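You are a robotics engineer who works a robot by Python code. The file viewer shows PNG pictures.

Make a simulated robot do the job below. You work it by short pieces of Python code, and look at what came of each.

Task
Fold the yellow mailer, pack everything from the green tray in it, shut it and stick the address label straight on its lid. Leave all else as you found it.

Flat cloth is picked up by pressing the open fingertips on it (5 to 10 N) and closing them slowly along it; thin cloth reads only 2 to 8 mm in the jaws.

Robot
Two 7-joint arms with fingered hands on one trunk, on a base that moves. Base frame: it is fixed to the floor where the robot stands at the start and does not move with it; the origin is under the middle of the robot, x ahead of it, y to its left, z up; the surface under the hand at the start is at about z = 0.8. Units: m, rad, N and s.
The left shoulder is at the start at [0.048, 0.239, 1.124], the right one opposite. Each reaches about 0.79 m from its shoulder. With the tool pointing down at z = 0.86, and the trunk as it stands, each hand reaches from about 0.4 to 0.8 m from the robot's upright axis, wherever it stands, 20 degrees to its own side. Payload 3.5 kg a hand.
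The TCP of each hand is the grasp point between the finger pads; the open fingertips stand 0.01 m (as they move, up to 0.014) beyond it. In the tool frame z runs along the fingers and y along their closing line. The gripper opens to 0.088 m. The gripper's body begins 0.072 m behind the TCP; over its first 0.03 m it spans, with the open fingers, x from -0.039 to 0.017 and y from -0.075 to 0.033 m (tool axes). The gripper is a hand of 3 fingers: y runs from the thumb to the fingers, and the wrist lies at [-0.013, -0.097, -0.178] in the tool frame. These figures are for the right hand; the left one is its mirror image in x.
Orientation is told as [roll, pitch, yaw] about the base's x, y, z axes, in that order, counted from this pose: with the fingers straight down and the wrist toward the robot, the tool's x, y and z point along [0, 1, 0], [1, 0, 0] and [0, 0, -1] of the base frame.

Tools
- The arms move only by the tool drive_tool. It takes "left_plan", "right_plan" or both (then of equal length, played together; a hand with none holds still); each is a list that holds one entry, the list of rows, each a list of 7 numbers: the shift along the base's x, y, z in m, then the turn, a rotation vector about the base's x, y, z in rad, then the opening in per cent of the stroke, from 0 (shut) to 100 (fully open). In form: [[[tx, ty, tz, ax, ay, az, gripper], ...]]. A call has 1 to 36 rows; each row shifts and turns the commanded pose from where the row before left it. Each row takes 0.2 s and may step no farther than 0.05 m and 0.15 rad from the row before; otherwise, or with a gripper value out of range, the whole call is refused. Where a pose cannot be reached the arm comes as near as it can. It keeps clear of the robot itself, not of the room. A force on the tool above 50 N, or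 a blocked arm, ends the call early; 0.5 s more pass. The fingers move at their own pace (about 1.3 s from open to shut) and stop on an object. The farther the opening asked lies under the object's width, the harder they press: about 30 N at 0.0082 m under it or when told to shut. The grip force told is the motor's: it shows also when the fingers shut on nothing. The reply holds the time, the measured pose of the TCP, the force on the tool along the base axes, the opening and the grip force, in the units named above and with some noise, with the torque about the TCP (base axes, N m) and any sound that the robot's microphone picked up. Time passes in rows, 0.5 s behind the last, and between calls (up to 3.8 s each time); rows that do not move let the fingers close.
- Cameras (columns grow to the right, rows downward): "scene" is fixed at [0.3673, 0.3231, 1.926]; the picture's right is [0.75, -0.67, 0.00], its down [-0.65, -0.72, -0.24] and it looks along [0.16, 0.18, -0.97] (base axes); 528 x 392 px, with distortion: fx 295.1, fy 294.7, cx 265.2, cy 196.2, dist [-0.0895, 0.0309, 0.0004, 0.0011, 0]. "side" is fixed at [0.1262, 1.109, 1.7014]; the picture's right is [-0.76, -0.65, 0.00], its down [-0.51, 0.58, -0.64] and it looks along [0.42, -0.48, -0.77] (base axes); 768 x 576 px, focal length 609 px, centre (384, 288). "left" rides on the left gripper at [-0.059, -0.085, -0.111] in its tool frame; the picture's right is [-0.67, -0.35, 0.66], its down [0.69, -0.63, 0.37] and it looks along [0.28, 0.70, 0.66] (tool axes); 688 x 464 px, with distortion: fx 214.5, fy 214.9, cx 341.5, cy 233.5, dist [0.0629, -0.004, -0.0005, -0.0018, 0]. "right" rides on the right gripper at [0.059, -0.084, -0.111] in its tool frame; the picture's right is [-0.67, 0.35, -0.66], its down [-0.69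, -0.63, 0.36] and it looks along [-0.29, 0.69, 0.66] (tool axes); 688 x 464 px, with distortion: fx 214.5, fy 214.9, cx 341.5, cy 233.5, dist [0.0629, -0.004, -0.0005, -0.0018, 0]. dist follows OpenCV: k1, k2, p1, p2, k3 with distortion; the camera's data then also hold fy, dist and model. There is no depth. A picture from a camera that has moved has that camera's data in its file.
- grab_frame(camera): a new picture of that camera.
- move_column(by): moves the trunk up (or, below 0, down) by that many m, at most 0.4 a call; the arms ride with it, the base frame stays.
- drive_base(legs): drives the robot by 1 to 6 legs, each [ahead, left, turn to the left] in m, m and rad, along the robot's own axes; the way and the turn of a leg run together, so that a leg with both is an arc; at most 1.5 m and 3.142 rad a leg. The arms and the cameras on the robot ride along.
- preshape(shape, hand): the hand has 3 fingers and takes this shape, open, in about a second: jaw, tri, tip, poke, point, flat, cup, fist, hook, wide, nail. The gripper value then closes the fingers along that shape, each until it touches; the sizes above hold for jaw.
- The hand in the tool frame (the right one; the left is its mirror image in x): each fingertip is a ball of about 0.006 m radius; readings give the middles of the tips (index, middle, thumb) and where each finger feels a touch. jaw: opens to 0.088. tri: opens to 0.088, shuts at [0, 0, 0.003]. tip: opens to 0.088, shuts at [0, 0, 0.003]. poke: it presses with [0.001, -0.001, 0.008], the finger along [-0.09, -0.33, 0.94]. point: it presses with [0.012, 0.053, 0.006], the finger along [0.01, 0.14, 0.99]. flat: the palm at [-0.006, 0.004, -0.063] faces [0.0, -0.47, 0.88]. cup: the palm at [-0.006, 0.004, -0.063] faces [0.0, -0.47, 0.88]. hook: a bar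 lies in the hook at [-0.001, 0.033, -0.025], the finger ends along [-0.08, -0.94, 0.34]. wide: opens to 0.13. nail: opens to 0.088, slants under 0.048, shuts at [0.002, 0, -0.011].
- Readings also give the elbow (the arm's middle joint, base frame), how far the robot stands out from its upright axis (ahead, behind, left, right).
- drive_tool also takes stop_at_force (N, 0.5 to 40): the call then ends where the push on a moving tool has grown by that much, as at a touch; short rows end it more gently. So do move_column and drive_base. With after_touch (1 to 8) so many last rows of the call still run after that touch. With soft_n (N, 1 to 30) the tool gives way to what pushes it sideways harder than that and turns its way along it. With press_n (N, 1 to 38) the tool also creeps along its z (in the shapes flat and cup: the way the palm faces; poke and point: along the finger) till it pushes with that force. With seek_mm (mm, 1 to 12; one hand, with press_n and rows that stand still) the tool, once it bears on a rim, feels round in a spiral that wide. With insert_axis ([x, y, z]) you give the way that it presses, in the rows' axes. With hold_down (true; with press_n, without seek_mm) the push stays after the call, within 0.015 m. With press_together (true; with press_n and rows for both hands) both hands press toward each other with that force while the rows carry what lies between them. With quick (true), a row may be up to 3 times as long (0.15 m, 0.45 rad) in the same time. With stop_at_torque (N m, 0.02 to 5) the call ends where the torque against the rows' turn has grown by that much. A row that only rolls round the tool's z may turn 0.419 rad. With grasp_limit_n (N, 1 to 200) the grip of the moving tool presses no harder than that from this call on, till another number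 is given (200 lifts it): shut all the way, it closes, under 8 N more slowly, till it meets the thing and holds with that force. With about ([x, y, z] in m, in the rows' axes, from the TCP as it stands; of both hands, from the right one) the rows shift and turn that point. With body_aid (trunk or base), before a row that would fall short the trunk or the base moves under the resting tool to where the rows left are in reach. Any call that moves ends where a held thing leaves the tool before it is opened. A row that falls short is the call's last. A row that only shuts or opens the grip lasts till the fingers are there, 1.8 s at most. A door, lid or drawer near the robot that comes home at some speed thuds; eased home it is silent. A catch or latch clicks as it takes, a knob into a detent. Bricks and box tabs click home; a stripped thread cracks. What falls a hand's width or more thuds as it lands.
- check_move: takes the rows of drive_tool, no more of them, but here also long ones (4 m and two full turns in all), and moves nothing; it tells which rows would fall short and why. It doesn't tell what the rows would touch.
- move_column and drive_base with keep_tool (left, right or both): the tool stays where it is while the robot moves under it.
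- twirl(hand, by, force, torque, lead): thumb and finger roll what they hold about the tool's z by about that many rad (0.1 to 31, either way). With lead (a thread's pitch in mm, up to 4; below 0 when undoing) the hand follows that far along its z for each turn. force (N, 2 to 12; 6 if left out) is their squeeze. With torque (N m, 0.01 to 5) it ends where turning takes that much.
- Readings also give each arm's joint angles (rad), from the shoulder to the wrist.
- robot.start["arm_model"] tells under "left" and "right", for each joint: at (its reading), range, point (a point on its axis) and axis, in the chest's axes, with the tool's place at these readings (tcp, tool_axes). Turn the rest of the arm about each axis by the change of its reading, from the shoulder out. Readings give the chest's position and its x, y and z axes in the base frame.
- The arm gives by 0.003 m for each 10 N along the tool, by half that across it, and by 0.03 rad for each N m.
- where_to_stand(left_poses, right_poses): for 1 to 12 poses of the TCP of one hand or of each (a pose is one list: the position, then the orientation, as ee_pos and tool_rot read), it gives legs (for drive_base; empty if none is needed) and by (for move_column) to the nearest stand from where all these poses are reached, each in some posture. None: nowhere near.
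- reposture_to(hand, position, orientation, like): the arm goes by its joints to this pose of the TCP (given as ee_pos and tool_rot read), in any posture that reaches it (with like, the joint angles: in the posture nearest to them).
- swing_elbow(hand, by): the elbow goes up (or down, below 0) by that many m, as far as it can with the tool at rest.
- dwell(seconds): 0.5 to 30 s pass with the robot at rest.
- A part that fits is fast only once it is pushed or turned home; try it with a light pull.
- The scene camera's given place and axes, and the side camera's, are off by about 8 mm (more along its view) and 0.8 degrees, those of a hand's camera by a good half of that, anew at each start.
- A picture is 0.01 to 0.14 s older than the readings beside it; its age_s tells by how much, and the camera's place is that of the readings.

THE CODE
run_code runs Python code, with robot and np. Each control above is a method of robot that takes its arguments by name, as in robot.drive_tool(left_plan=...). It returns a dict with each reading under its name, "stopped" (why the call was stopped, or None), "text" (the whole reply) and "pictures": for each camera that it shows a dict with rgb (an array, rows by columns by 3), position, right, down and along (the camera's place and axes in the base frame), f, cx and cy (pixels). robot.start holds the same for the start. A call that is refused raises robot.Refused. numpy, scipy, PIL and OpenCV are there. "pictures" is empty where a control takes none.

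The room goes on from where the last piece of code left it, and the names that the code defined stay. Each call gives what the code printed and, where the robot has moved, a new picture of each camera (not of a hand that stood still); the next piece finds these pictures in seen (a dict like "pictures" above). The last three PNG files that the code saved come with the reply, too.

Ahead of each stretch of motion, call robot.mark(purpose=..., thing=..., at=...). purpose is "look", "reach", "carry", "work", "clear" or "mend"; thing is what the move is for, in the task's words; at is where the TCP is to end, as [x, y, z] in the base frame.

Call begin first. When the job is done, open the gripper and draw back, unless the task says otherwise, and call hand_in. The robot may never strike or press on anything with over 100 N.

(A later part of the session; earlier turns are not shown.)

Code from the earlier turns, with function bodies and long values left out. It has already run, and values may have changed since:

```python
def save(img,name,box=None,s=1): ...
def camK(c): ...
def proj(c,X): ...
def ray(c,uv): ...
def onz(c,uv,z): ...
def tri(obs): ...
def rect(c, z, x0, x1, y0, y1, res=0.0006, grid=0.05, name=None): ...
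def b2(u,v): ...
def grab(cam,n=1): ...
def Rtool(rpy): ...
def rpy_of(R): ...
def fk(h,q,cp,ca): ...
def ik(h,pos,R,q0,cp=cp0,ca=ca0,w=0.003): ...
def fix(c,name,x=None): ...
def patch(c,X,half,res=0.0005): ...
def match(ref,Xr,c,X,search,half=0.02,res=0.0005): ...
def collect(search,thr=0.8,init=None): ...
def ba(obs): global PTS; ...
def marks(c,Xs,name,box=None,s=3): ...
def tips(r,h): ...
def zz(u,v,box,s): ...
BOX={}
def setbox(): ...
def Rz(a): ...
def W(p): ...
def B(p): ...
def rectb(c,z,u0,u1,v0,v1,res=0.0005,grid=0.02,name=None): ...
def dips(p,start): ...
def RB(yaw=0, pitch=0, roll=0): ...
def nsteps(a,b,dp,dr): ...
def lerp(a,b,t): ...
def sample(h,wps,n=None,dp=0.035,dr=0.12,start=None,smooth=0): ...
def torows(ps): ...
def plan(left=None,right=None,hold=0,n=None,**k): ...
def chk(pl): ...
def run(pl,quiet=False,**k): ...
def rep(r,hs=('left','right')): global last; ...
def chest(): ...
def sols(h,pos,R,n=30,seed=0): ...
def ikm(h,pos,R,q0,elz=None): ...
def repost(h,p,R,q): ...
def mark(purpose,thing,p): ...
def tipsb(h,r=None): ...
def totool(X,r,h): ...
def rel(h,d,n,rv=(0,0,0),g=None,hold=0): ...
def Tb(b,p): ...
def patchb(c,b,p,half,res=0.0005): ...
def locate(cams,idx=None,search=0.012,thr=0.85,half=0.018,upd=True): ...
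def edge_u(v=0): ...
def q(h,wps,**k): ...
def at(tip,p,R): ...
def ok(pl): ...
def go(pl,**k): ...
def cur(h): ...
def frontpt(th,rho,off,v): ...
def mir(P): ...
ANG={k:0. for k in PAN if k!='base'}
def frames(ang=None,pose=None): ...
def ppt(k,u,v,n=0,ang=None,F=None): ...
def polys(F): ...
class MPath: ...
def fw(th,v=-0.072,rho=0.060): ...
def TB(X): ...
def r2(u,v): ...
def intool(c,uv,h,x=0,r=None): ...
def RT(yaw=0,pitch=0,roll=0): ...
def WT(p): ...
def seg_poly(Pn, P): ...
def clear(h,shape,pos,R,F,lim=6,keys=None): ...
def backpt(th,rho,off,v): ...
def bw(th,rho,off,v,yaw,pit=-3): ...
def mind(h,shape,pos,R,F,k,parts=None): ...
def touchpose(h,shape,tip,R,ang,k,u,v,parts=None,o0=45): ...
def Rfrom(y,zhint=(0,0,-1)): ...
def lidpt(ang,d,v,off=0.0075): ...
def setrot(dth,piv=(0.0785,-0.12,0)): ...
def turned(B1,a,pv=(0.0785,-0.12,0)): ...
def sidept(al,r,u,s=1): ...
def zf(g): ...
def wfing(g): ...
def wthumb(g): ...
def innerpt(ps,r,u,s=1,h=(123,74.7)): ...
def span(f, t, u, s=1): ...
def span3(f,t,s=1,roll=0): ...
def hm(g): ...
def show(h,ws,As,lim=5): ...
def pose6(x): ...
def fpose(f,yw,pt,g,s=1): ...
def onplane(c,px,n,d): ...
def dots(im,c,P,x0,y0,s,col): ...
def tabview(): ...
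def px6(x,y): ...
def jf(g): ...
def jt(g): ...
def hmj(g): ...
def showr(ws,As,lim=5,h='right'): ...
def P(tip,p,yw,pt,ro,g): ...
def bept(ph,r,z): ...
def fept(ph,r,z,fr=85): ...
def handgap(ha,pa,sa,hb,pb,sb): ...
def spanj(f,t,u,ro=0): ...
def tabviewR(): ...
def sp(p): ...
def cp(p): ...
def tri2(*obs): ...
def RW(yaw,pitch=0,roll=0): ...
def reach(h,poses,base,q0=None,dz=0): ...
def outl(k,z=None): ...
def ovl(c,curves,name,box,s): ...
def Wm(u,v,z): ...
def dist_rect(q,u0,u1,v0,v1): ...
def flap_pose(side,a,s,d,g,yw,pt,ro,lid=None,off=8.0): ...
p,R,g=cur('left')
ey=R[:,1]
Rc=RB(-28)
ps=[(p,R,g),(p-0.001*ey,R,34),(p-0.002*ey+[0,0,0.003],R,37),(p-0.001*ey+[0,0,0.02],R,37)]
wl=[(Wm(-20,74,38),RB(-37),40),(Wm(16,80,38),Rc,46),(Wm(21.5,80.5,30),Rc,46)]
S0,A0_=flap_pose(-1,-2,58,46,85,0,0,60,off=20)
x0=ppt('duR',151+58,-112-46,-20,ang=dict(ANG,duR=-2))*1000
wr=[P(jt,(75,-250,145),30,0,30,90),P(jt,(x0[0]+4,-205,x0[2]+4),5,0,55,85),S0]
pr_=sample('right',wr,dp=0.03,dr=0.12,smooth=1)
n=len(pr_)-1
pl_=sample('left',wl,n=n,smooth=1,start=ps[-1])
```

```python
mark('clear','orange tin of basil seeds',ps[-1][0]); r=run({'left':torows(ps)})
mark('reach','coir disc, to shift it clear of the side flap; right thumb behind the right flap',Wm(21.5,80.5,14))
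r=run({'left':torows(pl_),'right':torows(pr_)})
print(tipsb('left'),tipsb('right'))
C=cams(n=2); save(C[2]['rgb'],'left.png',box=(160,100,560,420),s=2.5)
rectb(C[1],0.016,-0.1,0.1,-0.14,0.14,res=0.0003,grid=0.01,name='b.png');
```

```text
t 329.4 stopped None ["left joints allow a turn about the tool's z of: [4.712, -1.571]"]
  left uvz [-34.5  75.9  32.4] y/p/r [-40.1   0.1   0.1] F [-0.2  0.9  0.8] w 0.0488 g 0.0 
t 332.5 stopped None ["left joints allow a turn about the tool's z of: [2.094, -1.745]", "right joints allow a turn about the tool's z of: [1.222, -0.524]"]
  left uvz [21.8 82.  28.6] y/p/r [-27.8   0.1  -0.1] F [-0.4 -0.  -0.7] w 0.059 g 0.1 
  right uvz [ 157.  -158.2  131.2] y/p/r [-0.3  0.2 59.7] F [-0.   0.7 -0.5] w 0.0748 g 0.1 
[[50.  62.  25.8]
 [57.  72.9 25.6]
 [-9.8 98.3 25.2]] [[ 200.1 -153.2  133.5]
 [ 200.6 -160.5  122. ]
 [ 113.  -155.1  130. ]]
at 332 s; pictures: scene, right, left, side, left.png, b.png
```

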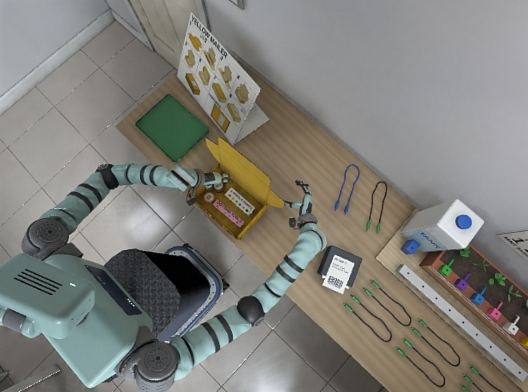

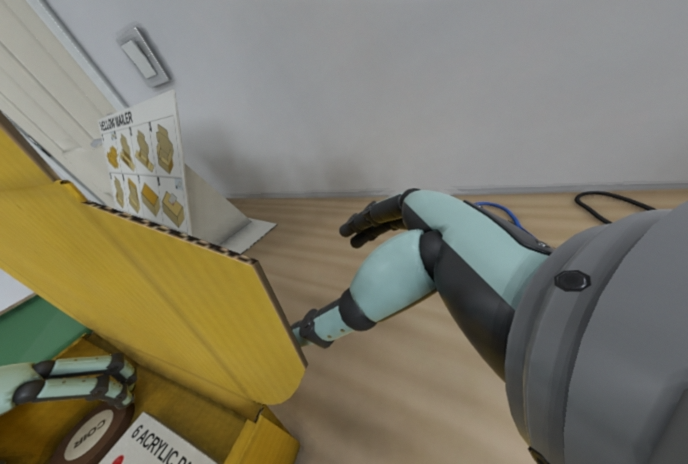

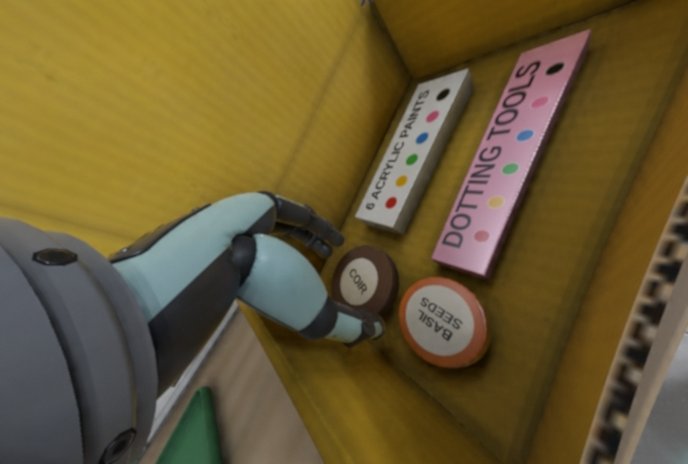

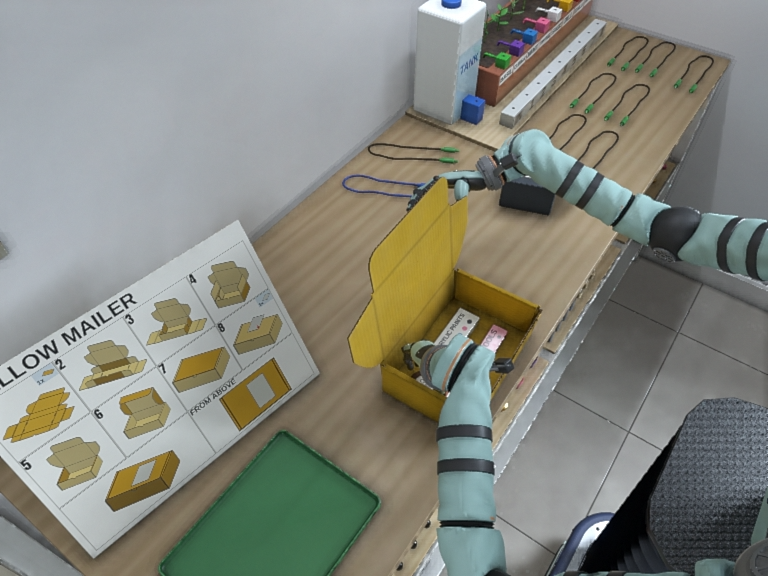

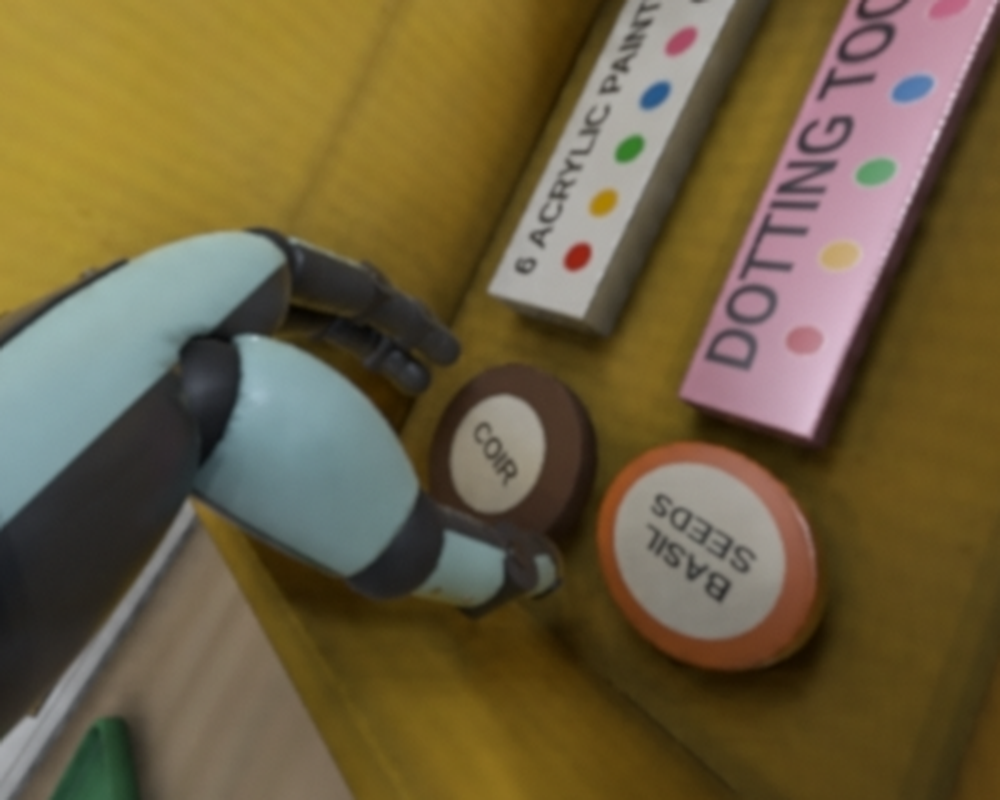

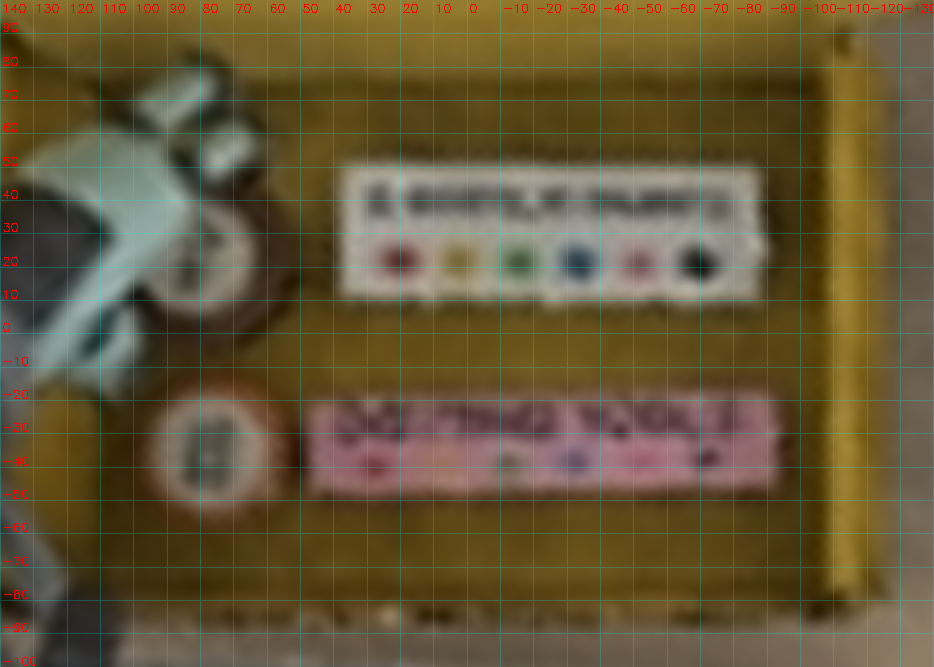

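```python
mark('mend','coir disc, shift it clear of the side flap',Wm(23,72,14))
r=go(plan(left=[(Wm(22.5,81,14.8),Rc,46)],dp=0.005),stop_at_force=4)
print(tipsb('left'))
if not r['stopped']:
    r=run({'left':[[0,0,0,0,0,0,22]]},grasp_limit_n=8)
    p,R,g=cur('left')
    r=go(plan(left=[(p+[0,0,0.0025],R,g),(Wm(23,72,17),RB(-35),g),(Wm(23,72,14),RB(-35),g)],dp=0.004))
    print(tipsb('left'))
C=cams(n=2); save(C[2]['rgb'],'left.png',box=(160,100,560,420),s=2.5)
```

```text
t 333.5 stopped None ["left joints allow a turn about the tool's z of: [2.094, -1.92]"]
  left uvz [20.6 80.5 14.8] y/p/r [-27.8   0.1  -0.1] F [-0.1 -0.2  0. ] w 0.059 g 0.1 
[[ 48.8  60.5  12. ]
 [ 55.8  71.4  11.8]
 [-11.   96.7  11.4]]
t 334.6 stopped None ["left joints allow a turn about the tool's z of: [2.094, -1.92]"]
  left uvz [20.6 80.6 14.8] y/p/r [-27.8   0.1  -0.1] F [ 0.   0.1 -0.7] w 0.0491 g 8.2 [('left_touch', [[-0.0049, 0.0263, 0.0028], [0.0091, 0.0256, 0.0022], [0.0003, -0.0276, 0.0032]])]
t 335.7 stopped None ["left joints allow a turn about the tool's z of: [1.92, -1.92]"]
  left uvz [23.7 71.7 14.2] y/p/r [-34.9  -0.3   0.1] F [-0.  -0.2  1.6] w 0.0482 g 8.2 [('left_touch', [[-0.0042, 0.0262, 0.0036], [0.0083, 0.0256, 0.0039], [-0.0005, -0.0286, 0.0033]])]
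[[44.4 50.6 10.3]
 [52.9 63.  11.3]
 [-2.  89.9 10.4]]
at 336 s; pictures: scene, left, side, left.png
```

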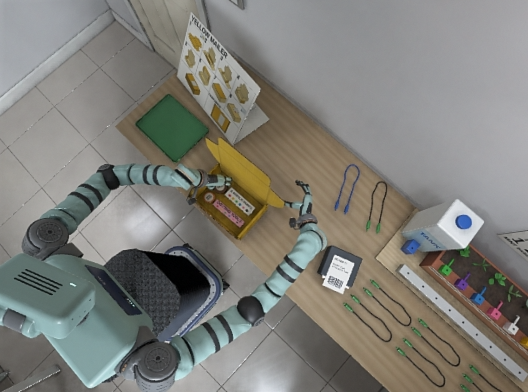

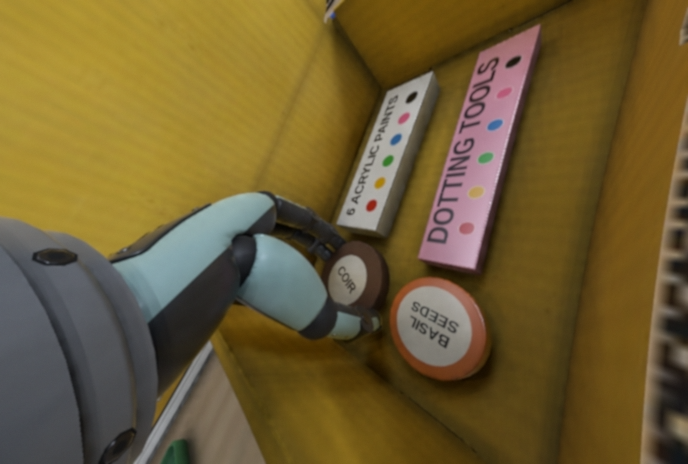

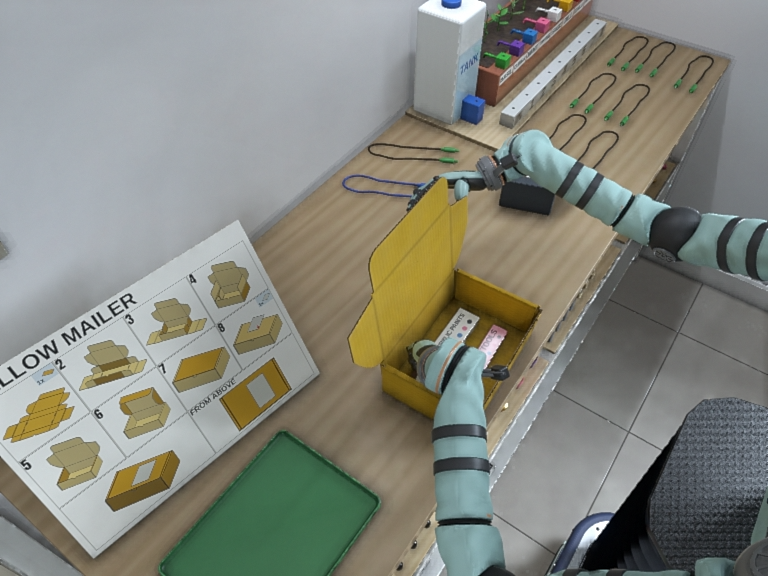

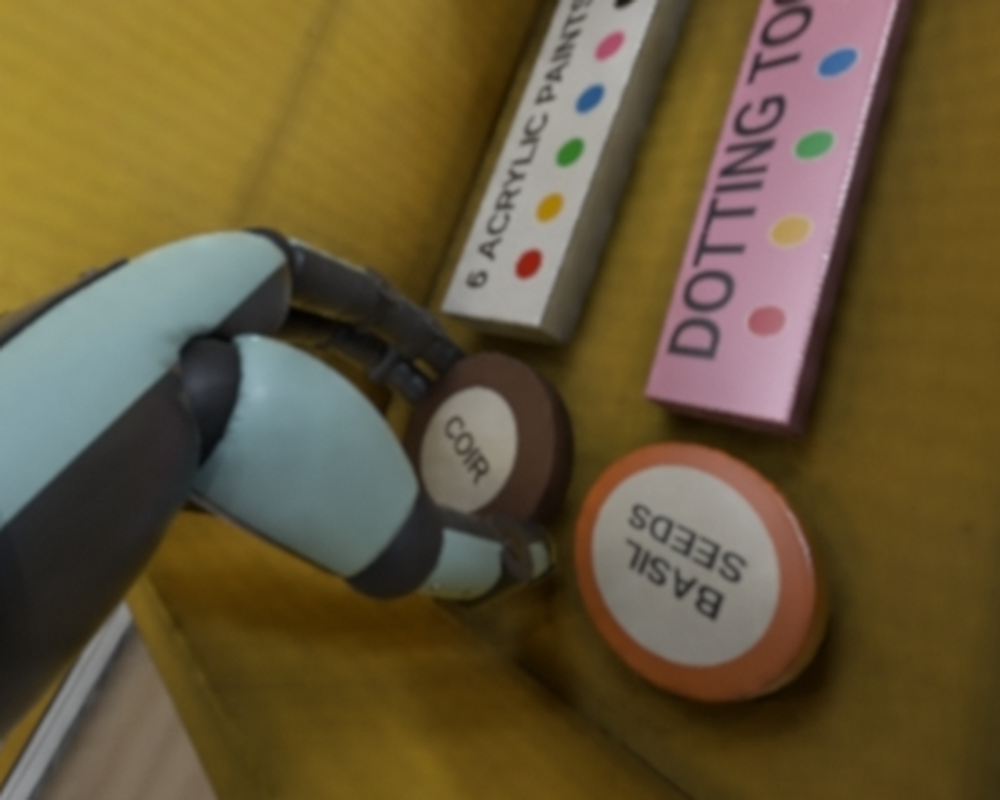

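```python
mark('work','yellow mailer, hold it down by its floor',Wm(23,72,10))
r=run({'left':[[0,0,0,0,0,0,44],[0,0,-0.0015,0,0,0,44]]})
r=run({'left':[[0,0,0,0,0,0,44]]*4},press_n=18,hold_down=True)
print(tipsb('left'))
C=cams(n=2)
fit([C[0],C[1],C[3]],['front','back','lid','tuck','duL','duR'],rads=(0.005,0.003,0.003))
path=[(-2,-2,0,8),(10,3,-3,8),(25,5,-8,8),(45,4,-14,8),(65,2,-18,8),(90,-2,-20,8),(110,-5,-20,8),(130,-7,-20,8),(145,-8,-20,8)]
L=[flap_pose(-1,a,58,46,85,0,pt,60,lid=l,off=o) for a,l,pt,o in path]
showr([x[0] for x in L],[x[1] for x in L],8)
```

```text
t 337.1 stopped None ["left joints allow a turn about the tool's z of: [1.92, -1.92]"]
  left uvz [24.5 72.9 13.5] y/p/r [-34.9  -0.2   0.2] F [-0.7 -0.2  1.6] w 0.0581 g 0.0 [('left_touch', [None, [0.0059, 0.0344, 0.0099], None])]
t 338.0 stopped None ["left joints allow a turn about the tool's z of: [1.745, -1.92]"]
  left uvz [25.  71.1 12.9] y/p/r [-34.8  -0.6   0.2] F [ 0.   1.6 19.4] w 0.0566 g 0.1 [('left_touch', [[-0.0077, 0.0371, 0.0102], [0.0074, 0.0342, 0.0095], [-0.0017, -0.0394, 0.0092]])]
[[50.9 48.2  8.6]
 [57.8 59.  10. ]
 [-4.  92.1 10.1]]
fit n [469, 473, 182] med 0.69 x=410.7(-0.7,±0.1) y=587.3(+0.4,±0.1) th=8.0(+0.0,±0.0) front=87.7(+1.3,±0.2) back=85.4(-0.1,±0.1) lid=-2.8(-0.0,±0.2) tuck=-1.2(+0.4,±0.4) duL=-1.2(-0.1,±0.2) duR=-1.2(+1.2,±0.3)
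[ 144. -160.  132.] [ 0. -0. 60.] 85 ['th-duR -1-']
[ 129. -163.  134.] [-0. -3. 60.] 85 ['th-duR -1-']
[ 114. -164.  136.] [-0. -8. 60.] 85 ['th-duR -1-']
[ 100. -161.  139.] [  0. -14.  60.] 85 ['th-duR -0-']
[  89. -152.  142.] [  0. -18.  60.] 85 ['th-duR -0-']
[  85. -135.  145.] [ -0. -20.  60.] 85 ['th-duR -0-']
[  89. -119.  147.] [ -0. -20.  60.] 85 ['th-duR -0-']
[  96. -103.  147.] [ -0. -20.  60.] 85 ['th-duR -0-']
[105. -94. 146.] [ -0. -20.  60.] 85 ['th-duR -0-']
at 338 s; pictures: scene, left, side
```

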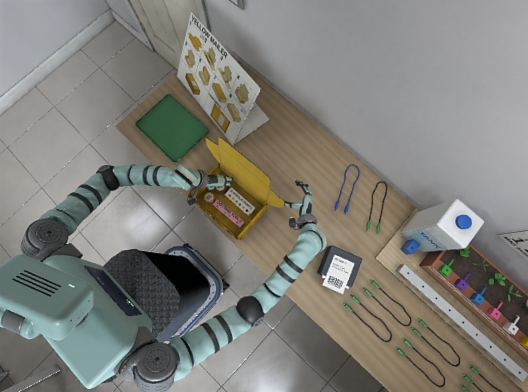

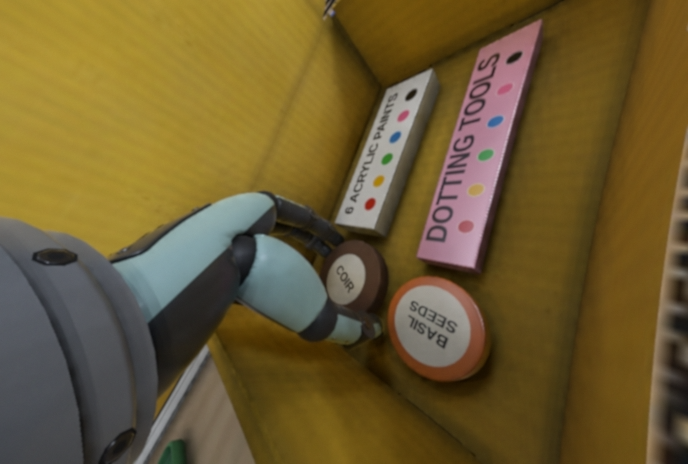

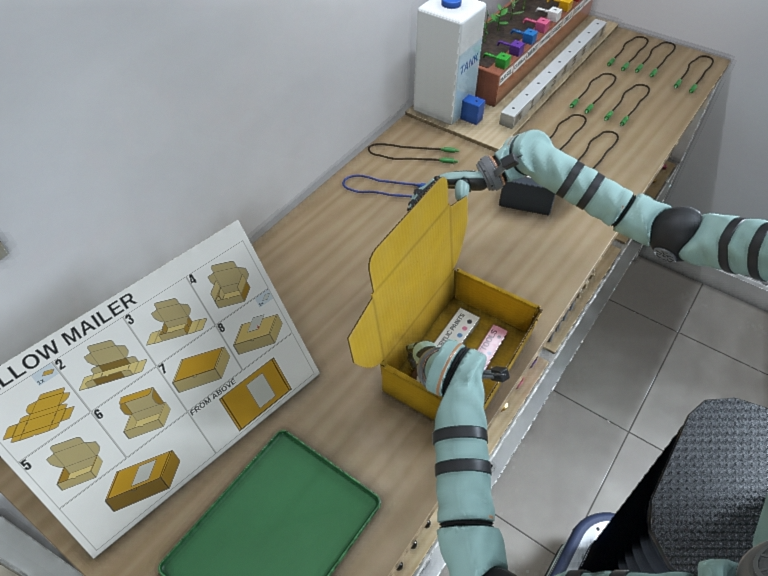

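```python
mark('work','right side flap of the mailer lid, fold it in',L[-1][0][0])
r=go(plan(right=[x[0] for x in L],dp=0.011,dr=0.08))
print(tipsb('right')); rep(r,['left'])
C=cams(n=2)
ANG.update(duR=143,lid=-7)
fit([C[0],C[1],C[3]],['back','lid','tuck','duL','duR'],rads=(0.008,0.005,0.003,0.003))
views(C,(0,3))
```

```text
t 341.1 stopped None ["right joints allow a turn about the tool's z of: [2.269, -0.349]"]
  right uvz [101.8 -95.3 145.4] y/p/r [  0.2 -19.9  60.3] F [-1.2 -0.5 -0.6] w 0.0754 g 0.1 [('right_touch', [None, None, [0.0019, -0.042, 0.0065]])]
[[ 143.4 -103.   155.2]
 [ 143.7 -110.3  143.7]
 [  60.8  -79.1  138.1]]
t 341.1 stopped None ["right joints allow a turn about the tool's z of: [2.269, -0.349]"]
  left uvz [22.9 70.4 11.9] y/p/r [-35.   -0.6   0.3] F [-0.3  1.2 17.6] w 0.0547 g 1.1 [('left_touch', [[-0.0085, 0.0343, 0.0105], [0.0078, 0.0341, 0.01], [-0.0021, -0.0401, 0.0088]])]
fit n [354, 361, 154] med 0.73 x=410.2(-0.6,±0.1) y=587.3(-0.0,±0.2) th=7.9(-0.2,±0.1) back=86.6(+1.1,±0.2) lid=-8.0(-1.0,±0.3) tuck=-6.5(-5.3,±2.7) duL=5.3(+6.5,±0.4) duR=142.3(-0.7,±0.5)
at 341 s; pictures: scene, right, side, a.png, b.png
```

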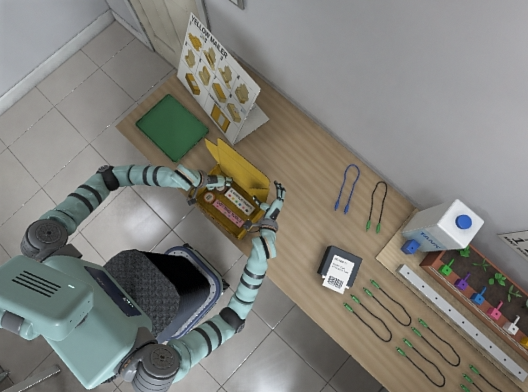

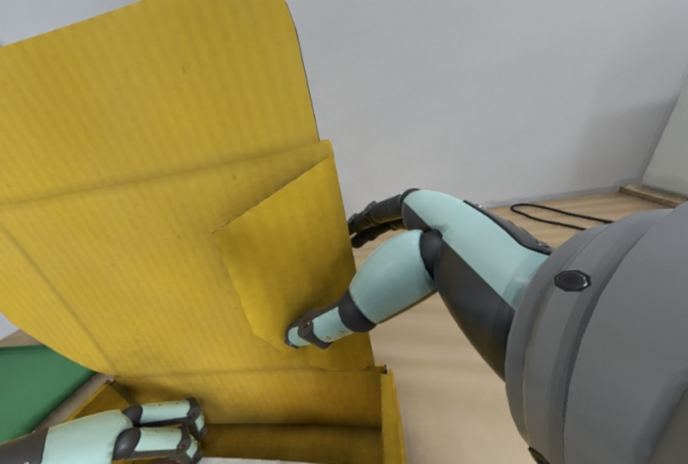

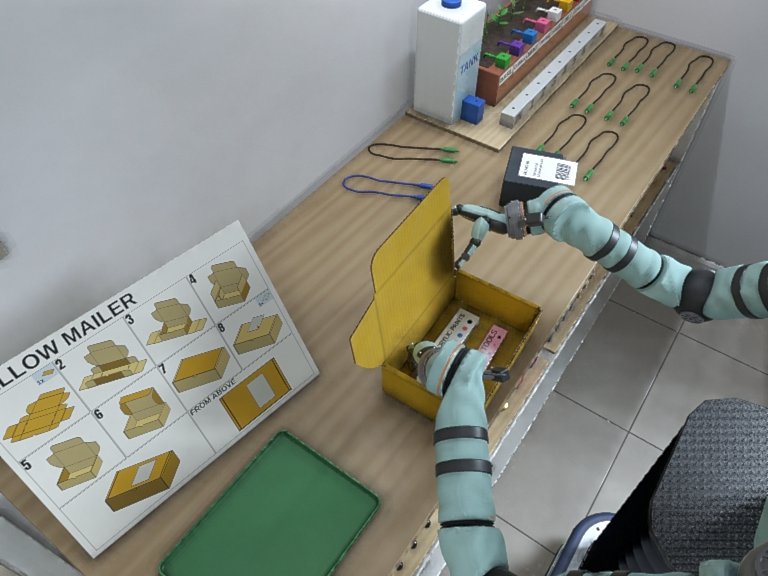

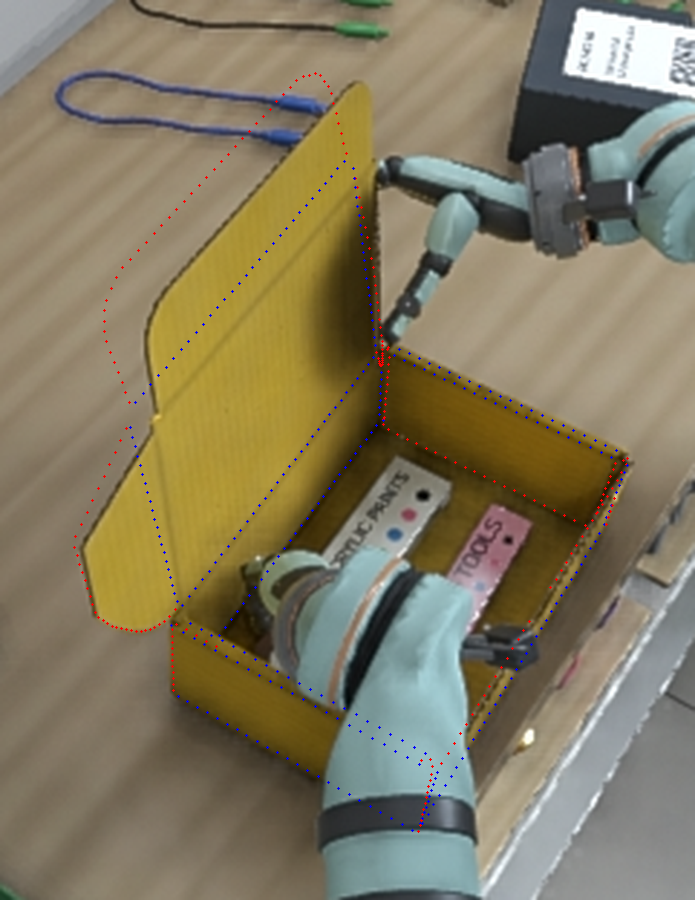

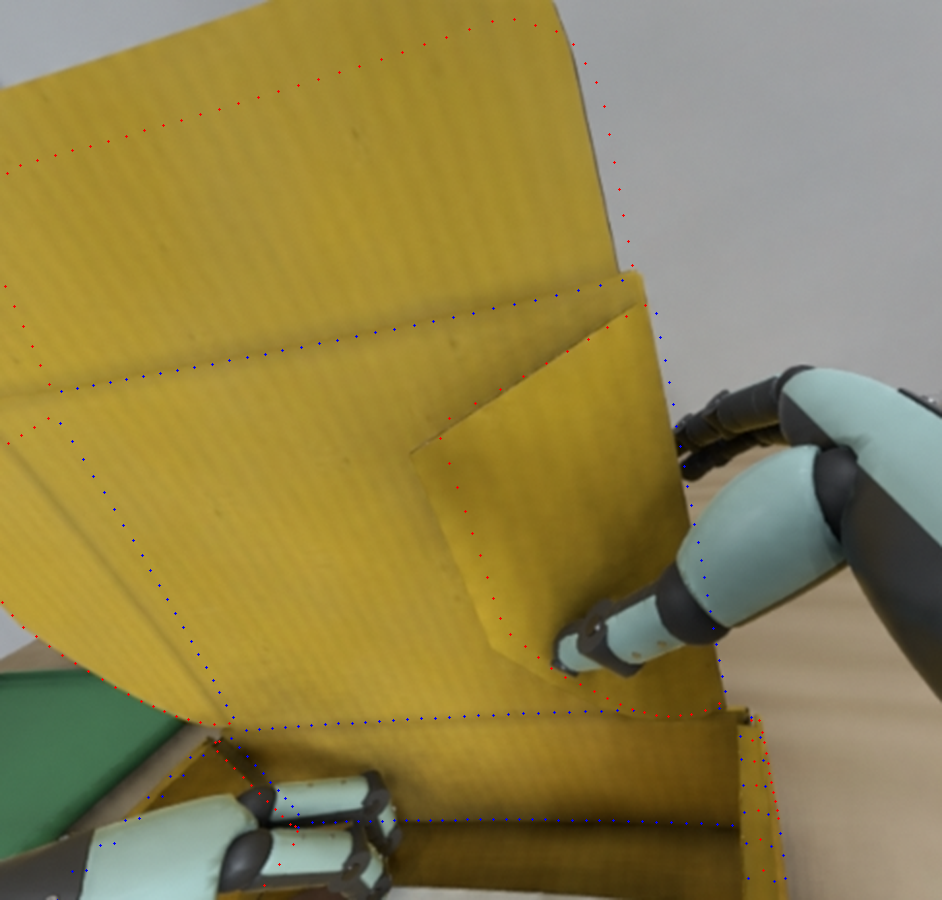

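```python
ANG.update(duR=138,lid=-1,duL=-1.2,tuck=-1.3,back=85.5)
fit([C[0],C[1],C[3]],['back','lid','tuck','duL','duR'],rads=(0.008,0.005,0.003,0.003))
views(C,(0,3))
F=frames(ANG)
for k in ('lid','duR'): print(k,(((B(tips(last,'right'))-F[k][1])@F[k][0])*1000).round(1))
```

```text
fit n [460, 392, 149] med 0.7 x=410.2(-0.0,±0.1) y=587.2(-0.1,±0.1) th=7.8(-0.0,±0.0) back=87.1(+1.6,±0.2) lid=-3.3(-2.3,±0.2) tuck=-0.7(+0.6,±0.4) duL=-0.7(+0.5,±0.3) duR=149.1(+11.1,±0.3)
lid [[ 238.3 -102.4  -53.1]
 [ 226.9 -109.7  -54.7]
 [ 212.4  -78.9   27.3]]
duR [[ 238.3  -93.    50.5]
 [ 226.9  -85.9   48.1]
 [ 212.4 -154.4   -6.4]]
at 341 s; pictures: a.png, b.png
```

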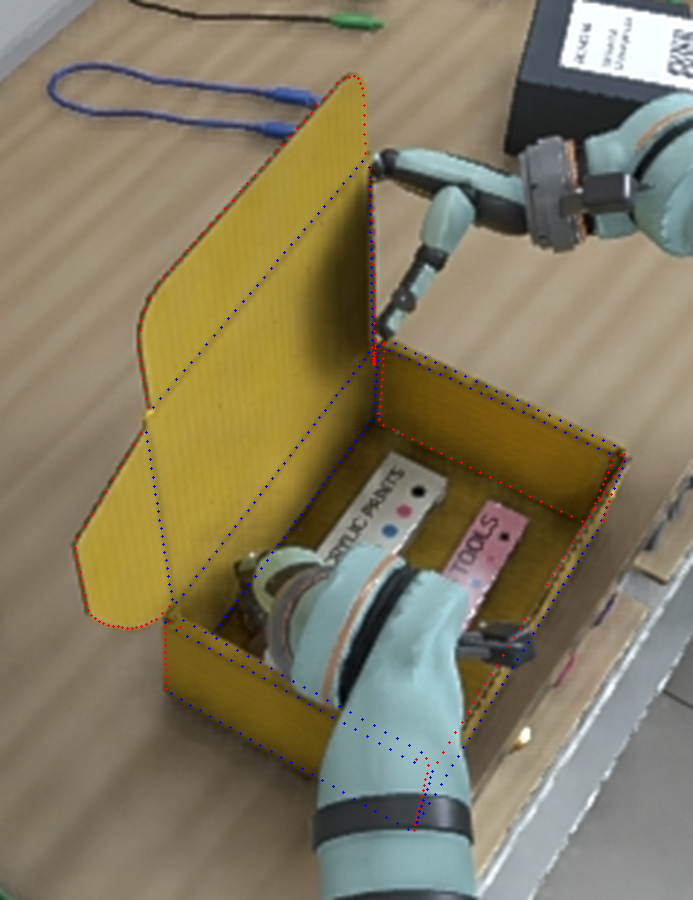

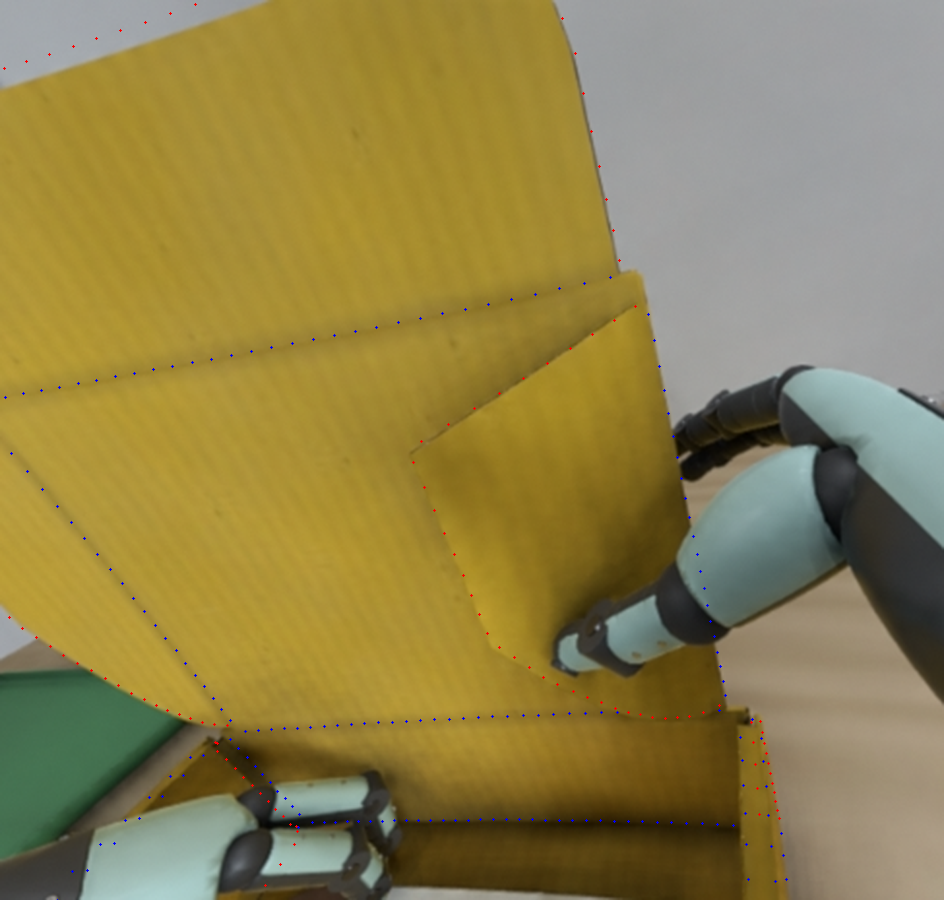

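```python
L=[flap_pose(-1,a,60,44,85,0,-20,60,lid=l,off=6.5) for a,l in ((160,-3.6),(173,-4))]
showr([x[0] for x in L],[x[1] for x in L],8)
r=go(plan(right=[x[0] for x in L],dp=0.006,hold=1))
C=cams(n=2)
ANG.update(duR=170)
fit([C[0],C[1],C[3]],['back','lid','tuck','duL','duR'],rads=(0.006,0.004,0.003,0.003))
views(C,(3,))
F=frames(ANG)
for k in ('lid','duR'): print(k,(((B(tips(last,'right'))-F[k][1])@F[k][0])*1000).round(1))
```

```text
[108. -88. 145.] [ -0. -20.  60.] 85 ['th-duR -2-']
[118. -84. 144.] [ -0. -20.  60.] 85 ['th-lid 3+', 'th-duR -2-']
t 343.0 stopped None ["right joints allow a turn about the tool's z of: [2.269, -0.349]"]
  right uvz [118.9 -83.3 144.3] y/p/r [ -0.3 -19.8  59.6] F [-1.4 -1.7  0.2] w 0.0736 g 0.1 [('right_touch', [None, None, [-0.0007, -0.0416, 0.0055]])]
fit n [417, 394, 123] med 0.71 x=411.1(+0.9,±0.1) y=587.3(+0.2,±0.1) th=7.7(-0.1,±0.0) back=85.3(-1.8,±0.2) lid=-5.0(-1.7,±0.3) tuck=11.8(+12.5,±1.3) duL=-1.1(-0.4,±0.3) duR=165.7(-4.3,±0.4)
lid [[242.7 -91.  -60.7]
 [231.5 -98.4 -62.9]
 [210.8 -67.6  18.2]]
duR [[ 242.7 -117.4   64. ]
 [ 231.5 -109.7   64.3]
 [ 210.8 -159.5   -6.7]]
at 343 s; pictures: scene, right, side, a.png
```

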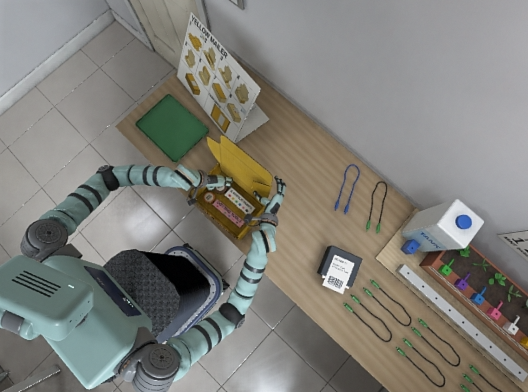

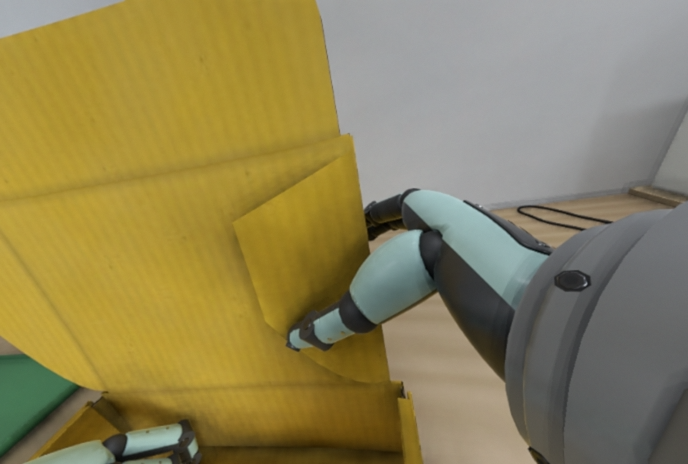

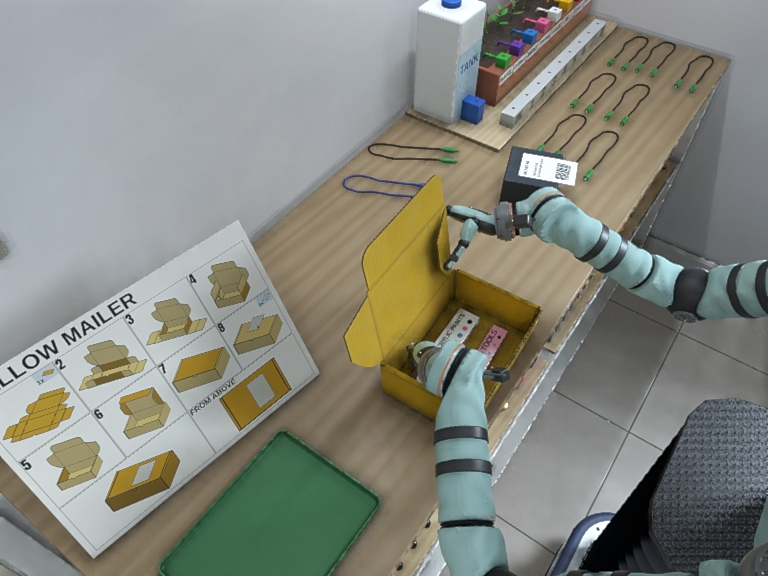

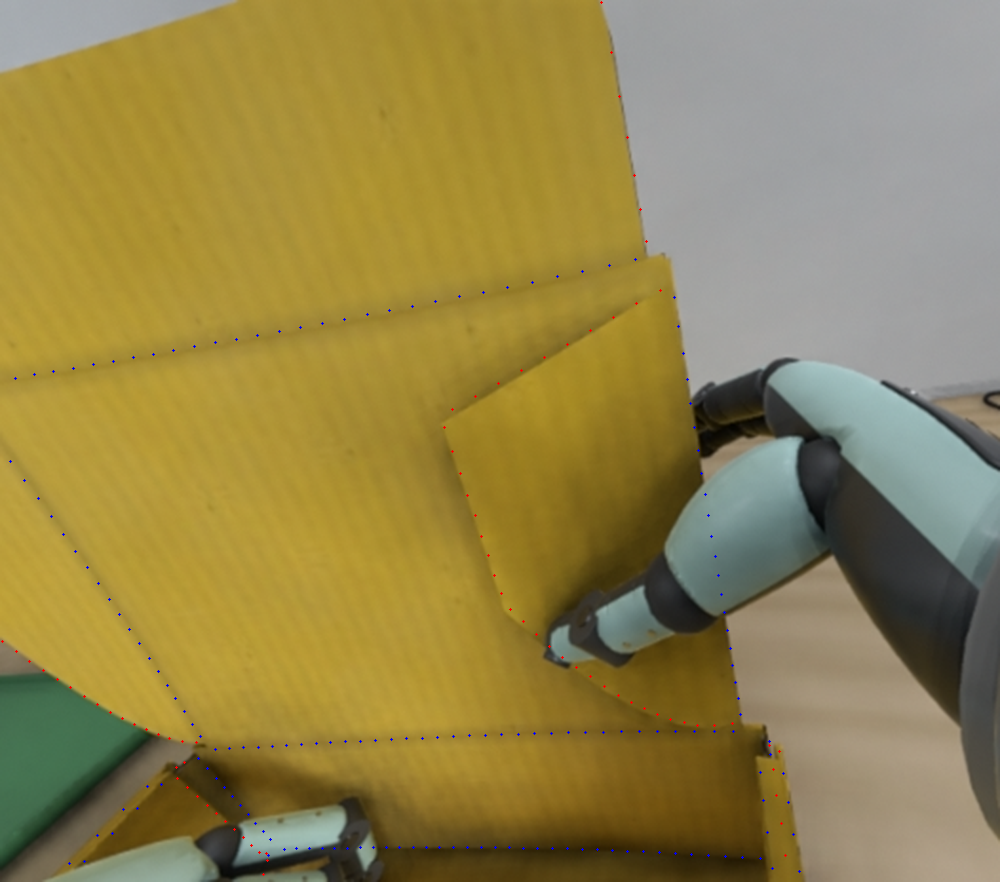

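```python
ANG['tuck']=-1.2
p,R,g=cur('right'); eu=Rz(BOX['th'])[:,0]
L=[flap_pose(-1,a,62,44,85,0,-20,60,lid=l,off=7) for a,l in ((140,-3),(110,-2.5),(85,-2.5))]
wr=[(p+0.004*eu,R,g)]+[x[0] for x in L]+[P(jt,(30,-165,145),0,-17,52,85)]
ps=[(p,R,g),(p+0.004*eu,R,g),(p+0.004*eu,R,g)]
ps+=sample('right',wr[1:],dp=0.018,start=ps[-1],smooth=1)[1:]
mark('clear','right side flap of the mailer lid',wr[-1][0])
r=go({'right':torows(ps)})
C=cams(n=2)
ANG.update(duR=90,lid=-3,back=85.6)
fit([C[0],C[1],C[3]],['back','lid','tuck','duL','duR'],rads=(0.01,0.006,0.004,0.003))
views(C,(0,3))
```

```text
t 346.1 stopped None ["right joints allow a turn about the tool's z of: [1.396, -2.269]"]
  right uvz [  73.  -175.3  154.6] y/p/r [ -0.1 -17.2  52. ] F [-0.2 -0.1  0. ] w 0.0758 g 0.1 
fit n [468, 465, 212] med 0.67 x=411.3(+0.2,±0.1) y=586.7(-0.7,±0.1) th=7.9(+0.2,±0.1) back=84.3(-1.3,±0.2) lid=-2.5(+0.5,±0.3) tuck=-2.6(-1.4,±0.4) duL=0.4(+1.5,±0.4) duR=85.8(-4.2,±0.3)
at 346 s; pictures: scene, right, side, a.png, b.png
```

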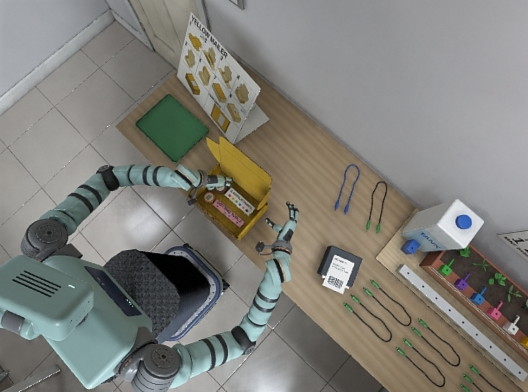

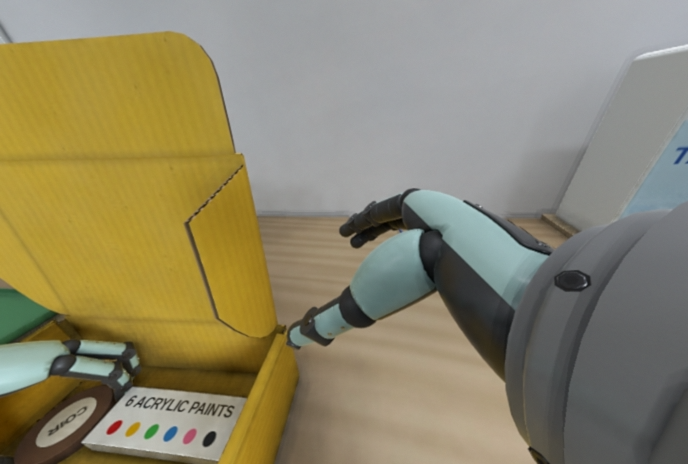

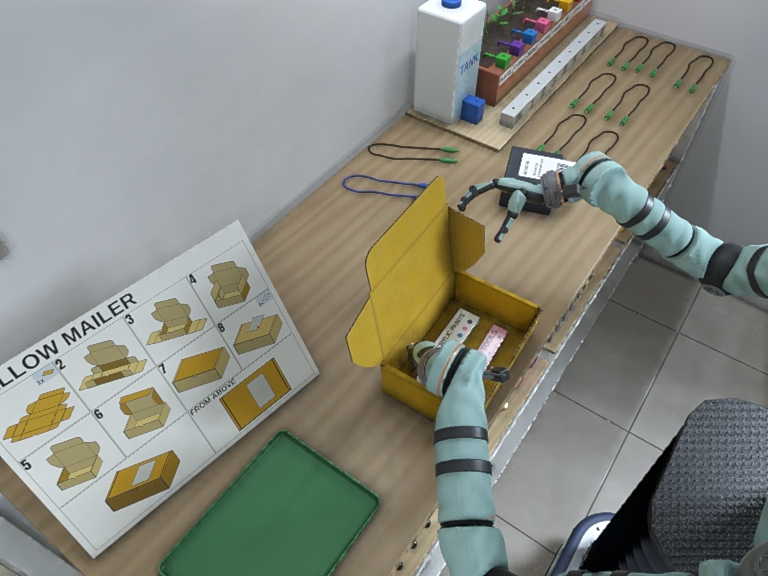

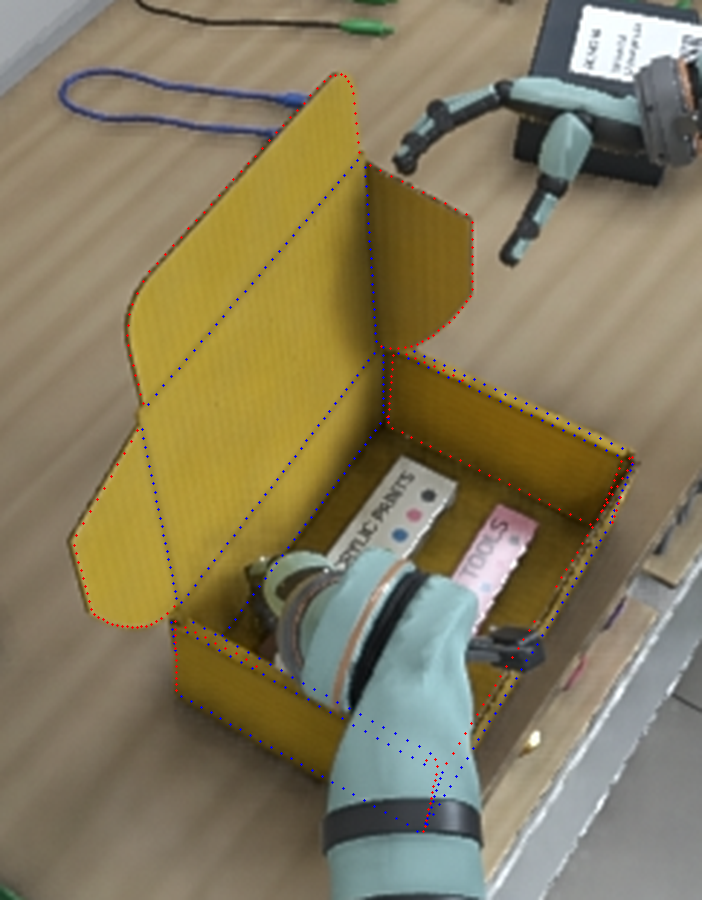

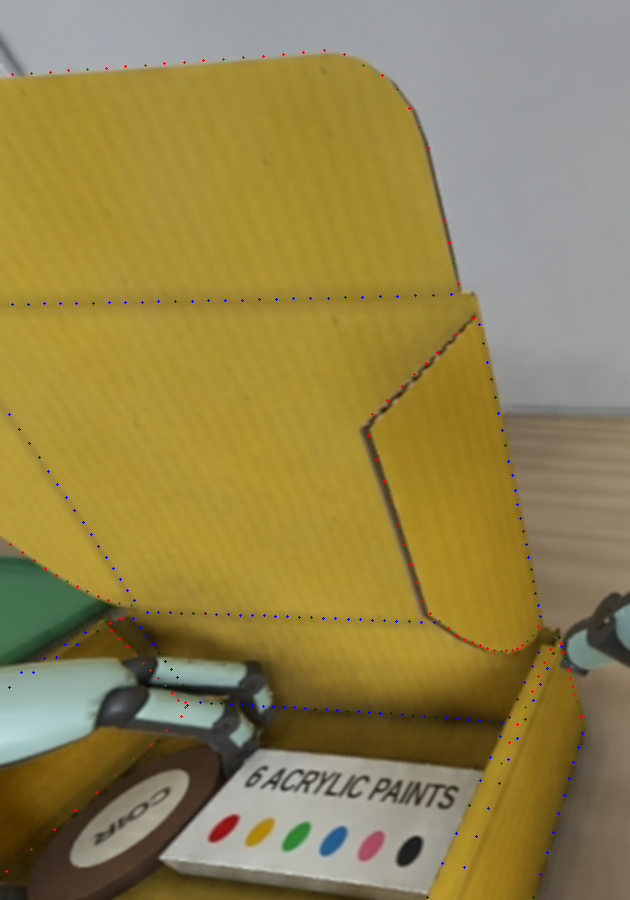

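```python
C=cams(n=4)
fit([C[0],C[1],C[3]],['back','lid','tuck','duL','duR'],rads=(0.004,0.003,0.002))
save(C[3]['rgb'],'a.png',box=(170,140,330,420),s=4.5)
save(C[0]['rgb'],'b.png',box=(425,185,555,325),s=7)
save(C[1]['rgb'],'c.png',box=(215,150,295,245),s=10)
F=frames(ANG)
for s,d in ((6,13),(14,26),(25,37),(49,54),(70,64),(127,64)): print(s,d,(ppt('duR',151+s,-112-d,-1.25,F=F)*1000).round(1))
print((ppt('iR',70,-203,-1.25,F=F)*1000).round(1),(ppt('iR',70,-203,1.25,F=F)*1000).round(1),(ppt('iR',0,-274,-1.25,F=F)*1000).round(1))
```

```text
fit n [472, 461, 210] med 0.67 x=411.3(+0.1,±0.1) y=586.7(+0.1,±0.1) th=7.9(-0.0,±0.0) back=84.4(+0.1,±0.2) lid=-2.7(-0.1,±0.3) tuck=-2.4(+0.1,±0.4) duL=0.7(+0.4,±0.4) duR=85.9(+0.1,±0.2)
6 13 [  73.7 -114.2   81.6]
14 26 [  62.  -115.1   91.4]
25 37 [  52.7 -115.9  103.9]
49 54 [  39.4 -117.1  130.1]
70 64 [  32.5 -117.9  152.3]
127 64 [  40.7 -117.9  208.7]
[  70.  -114.8   75.1] [  70.  -117.3   75.1] [   0.  -114.8    4.1]
at 346 s; pictures: a.png, b.png, c.png
```

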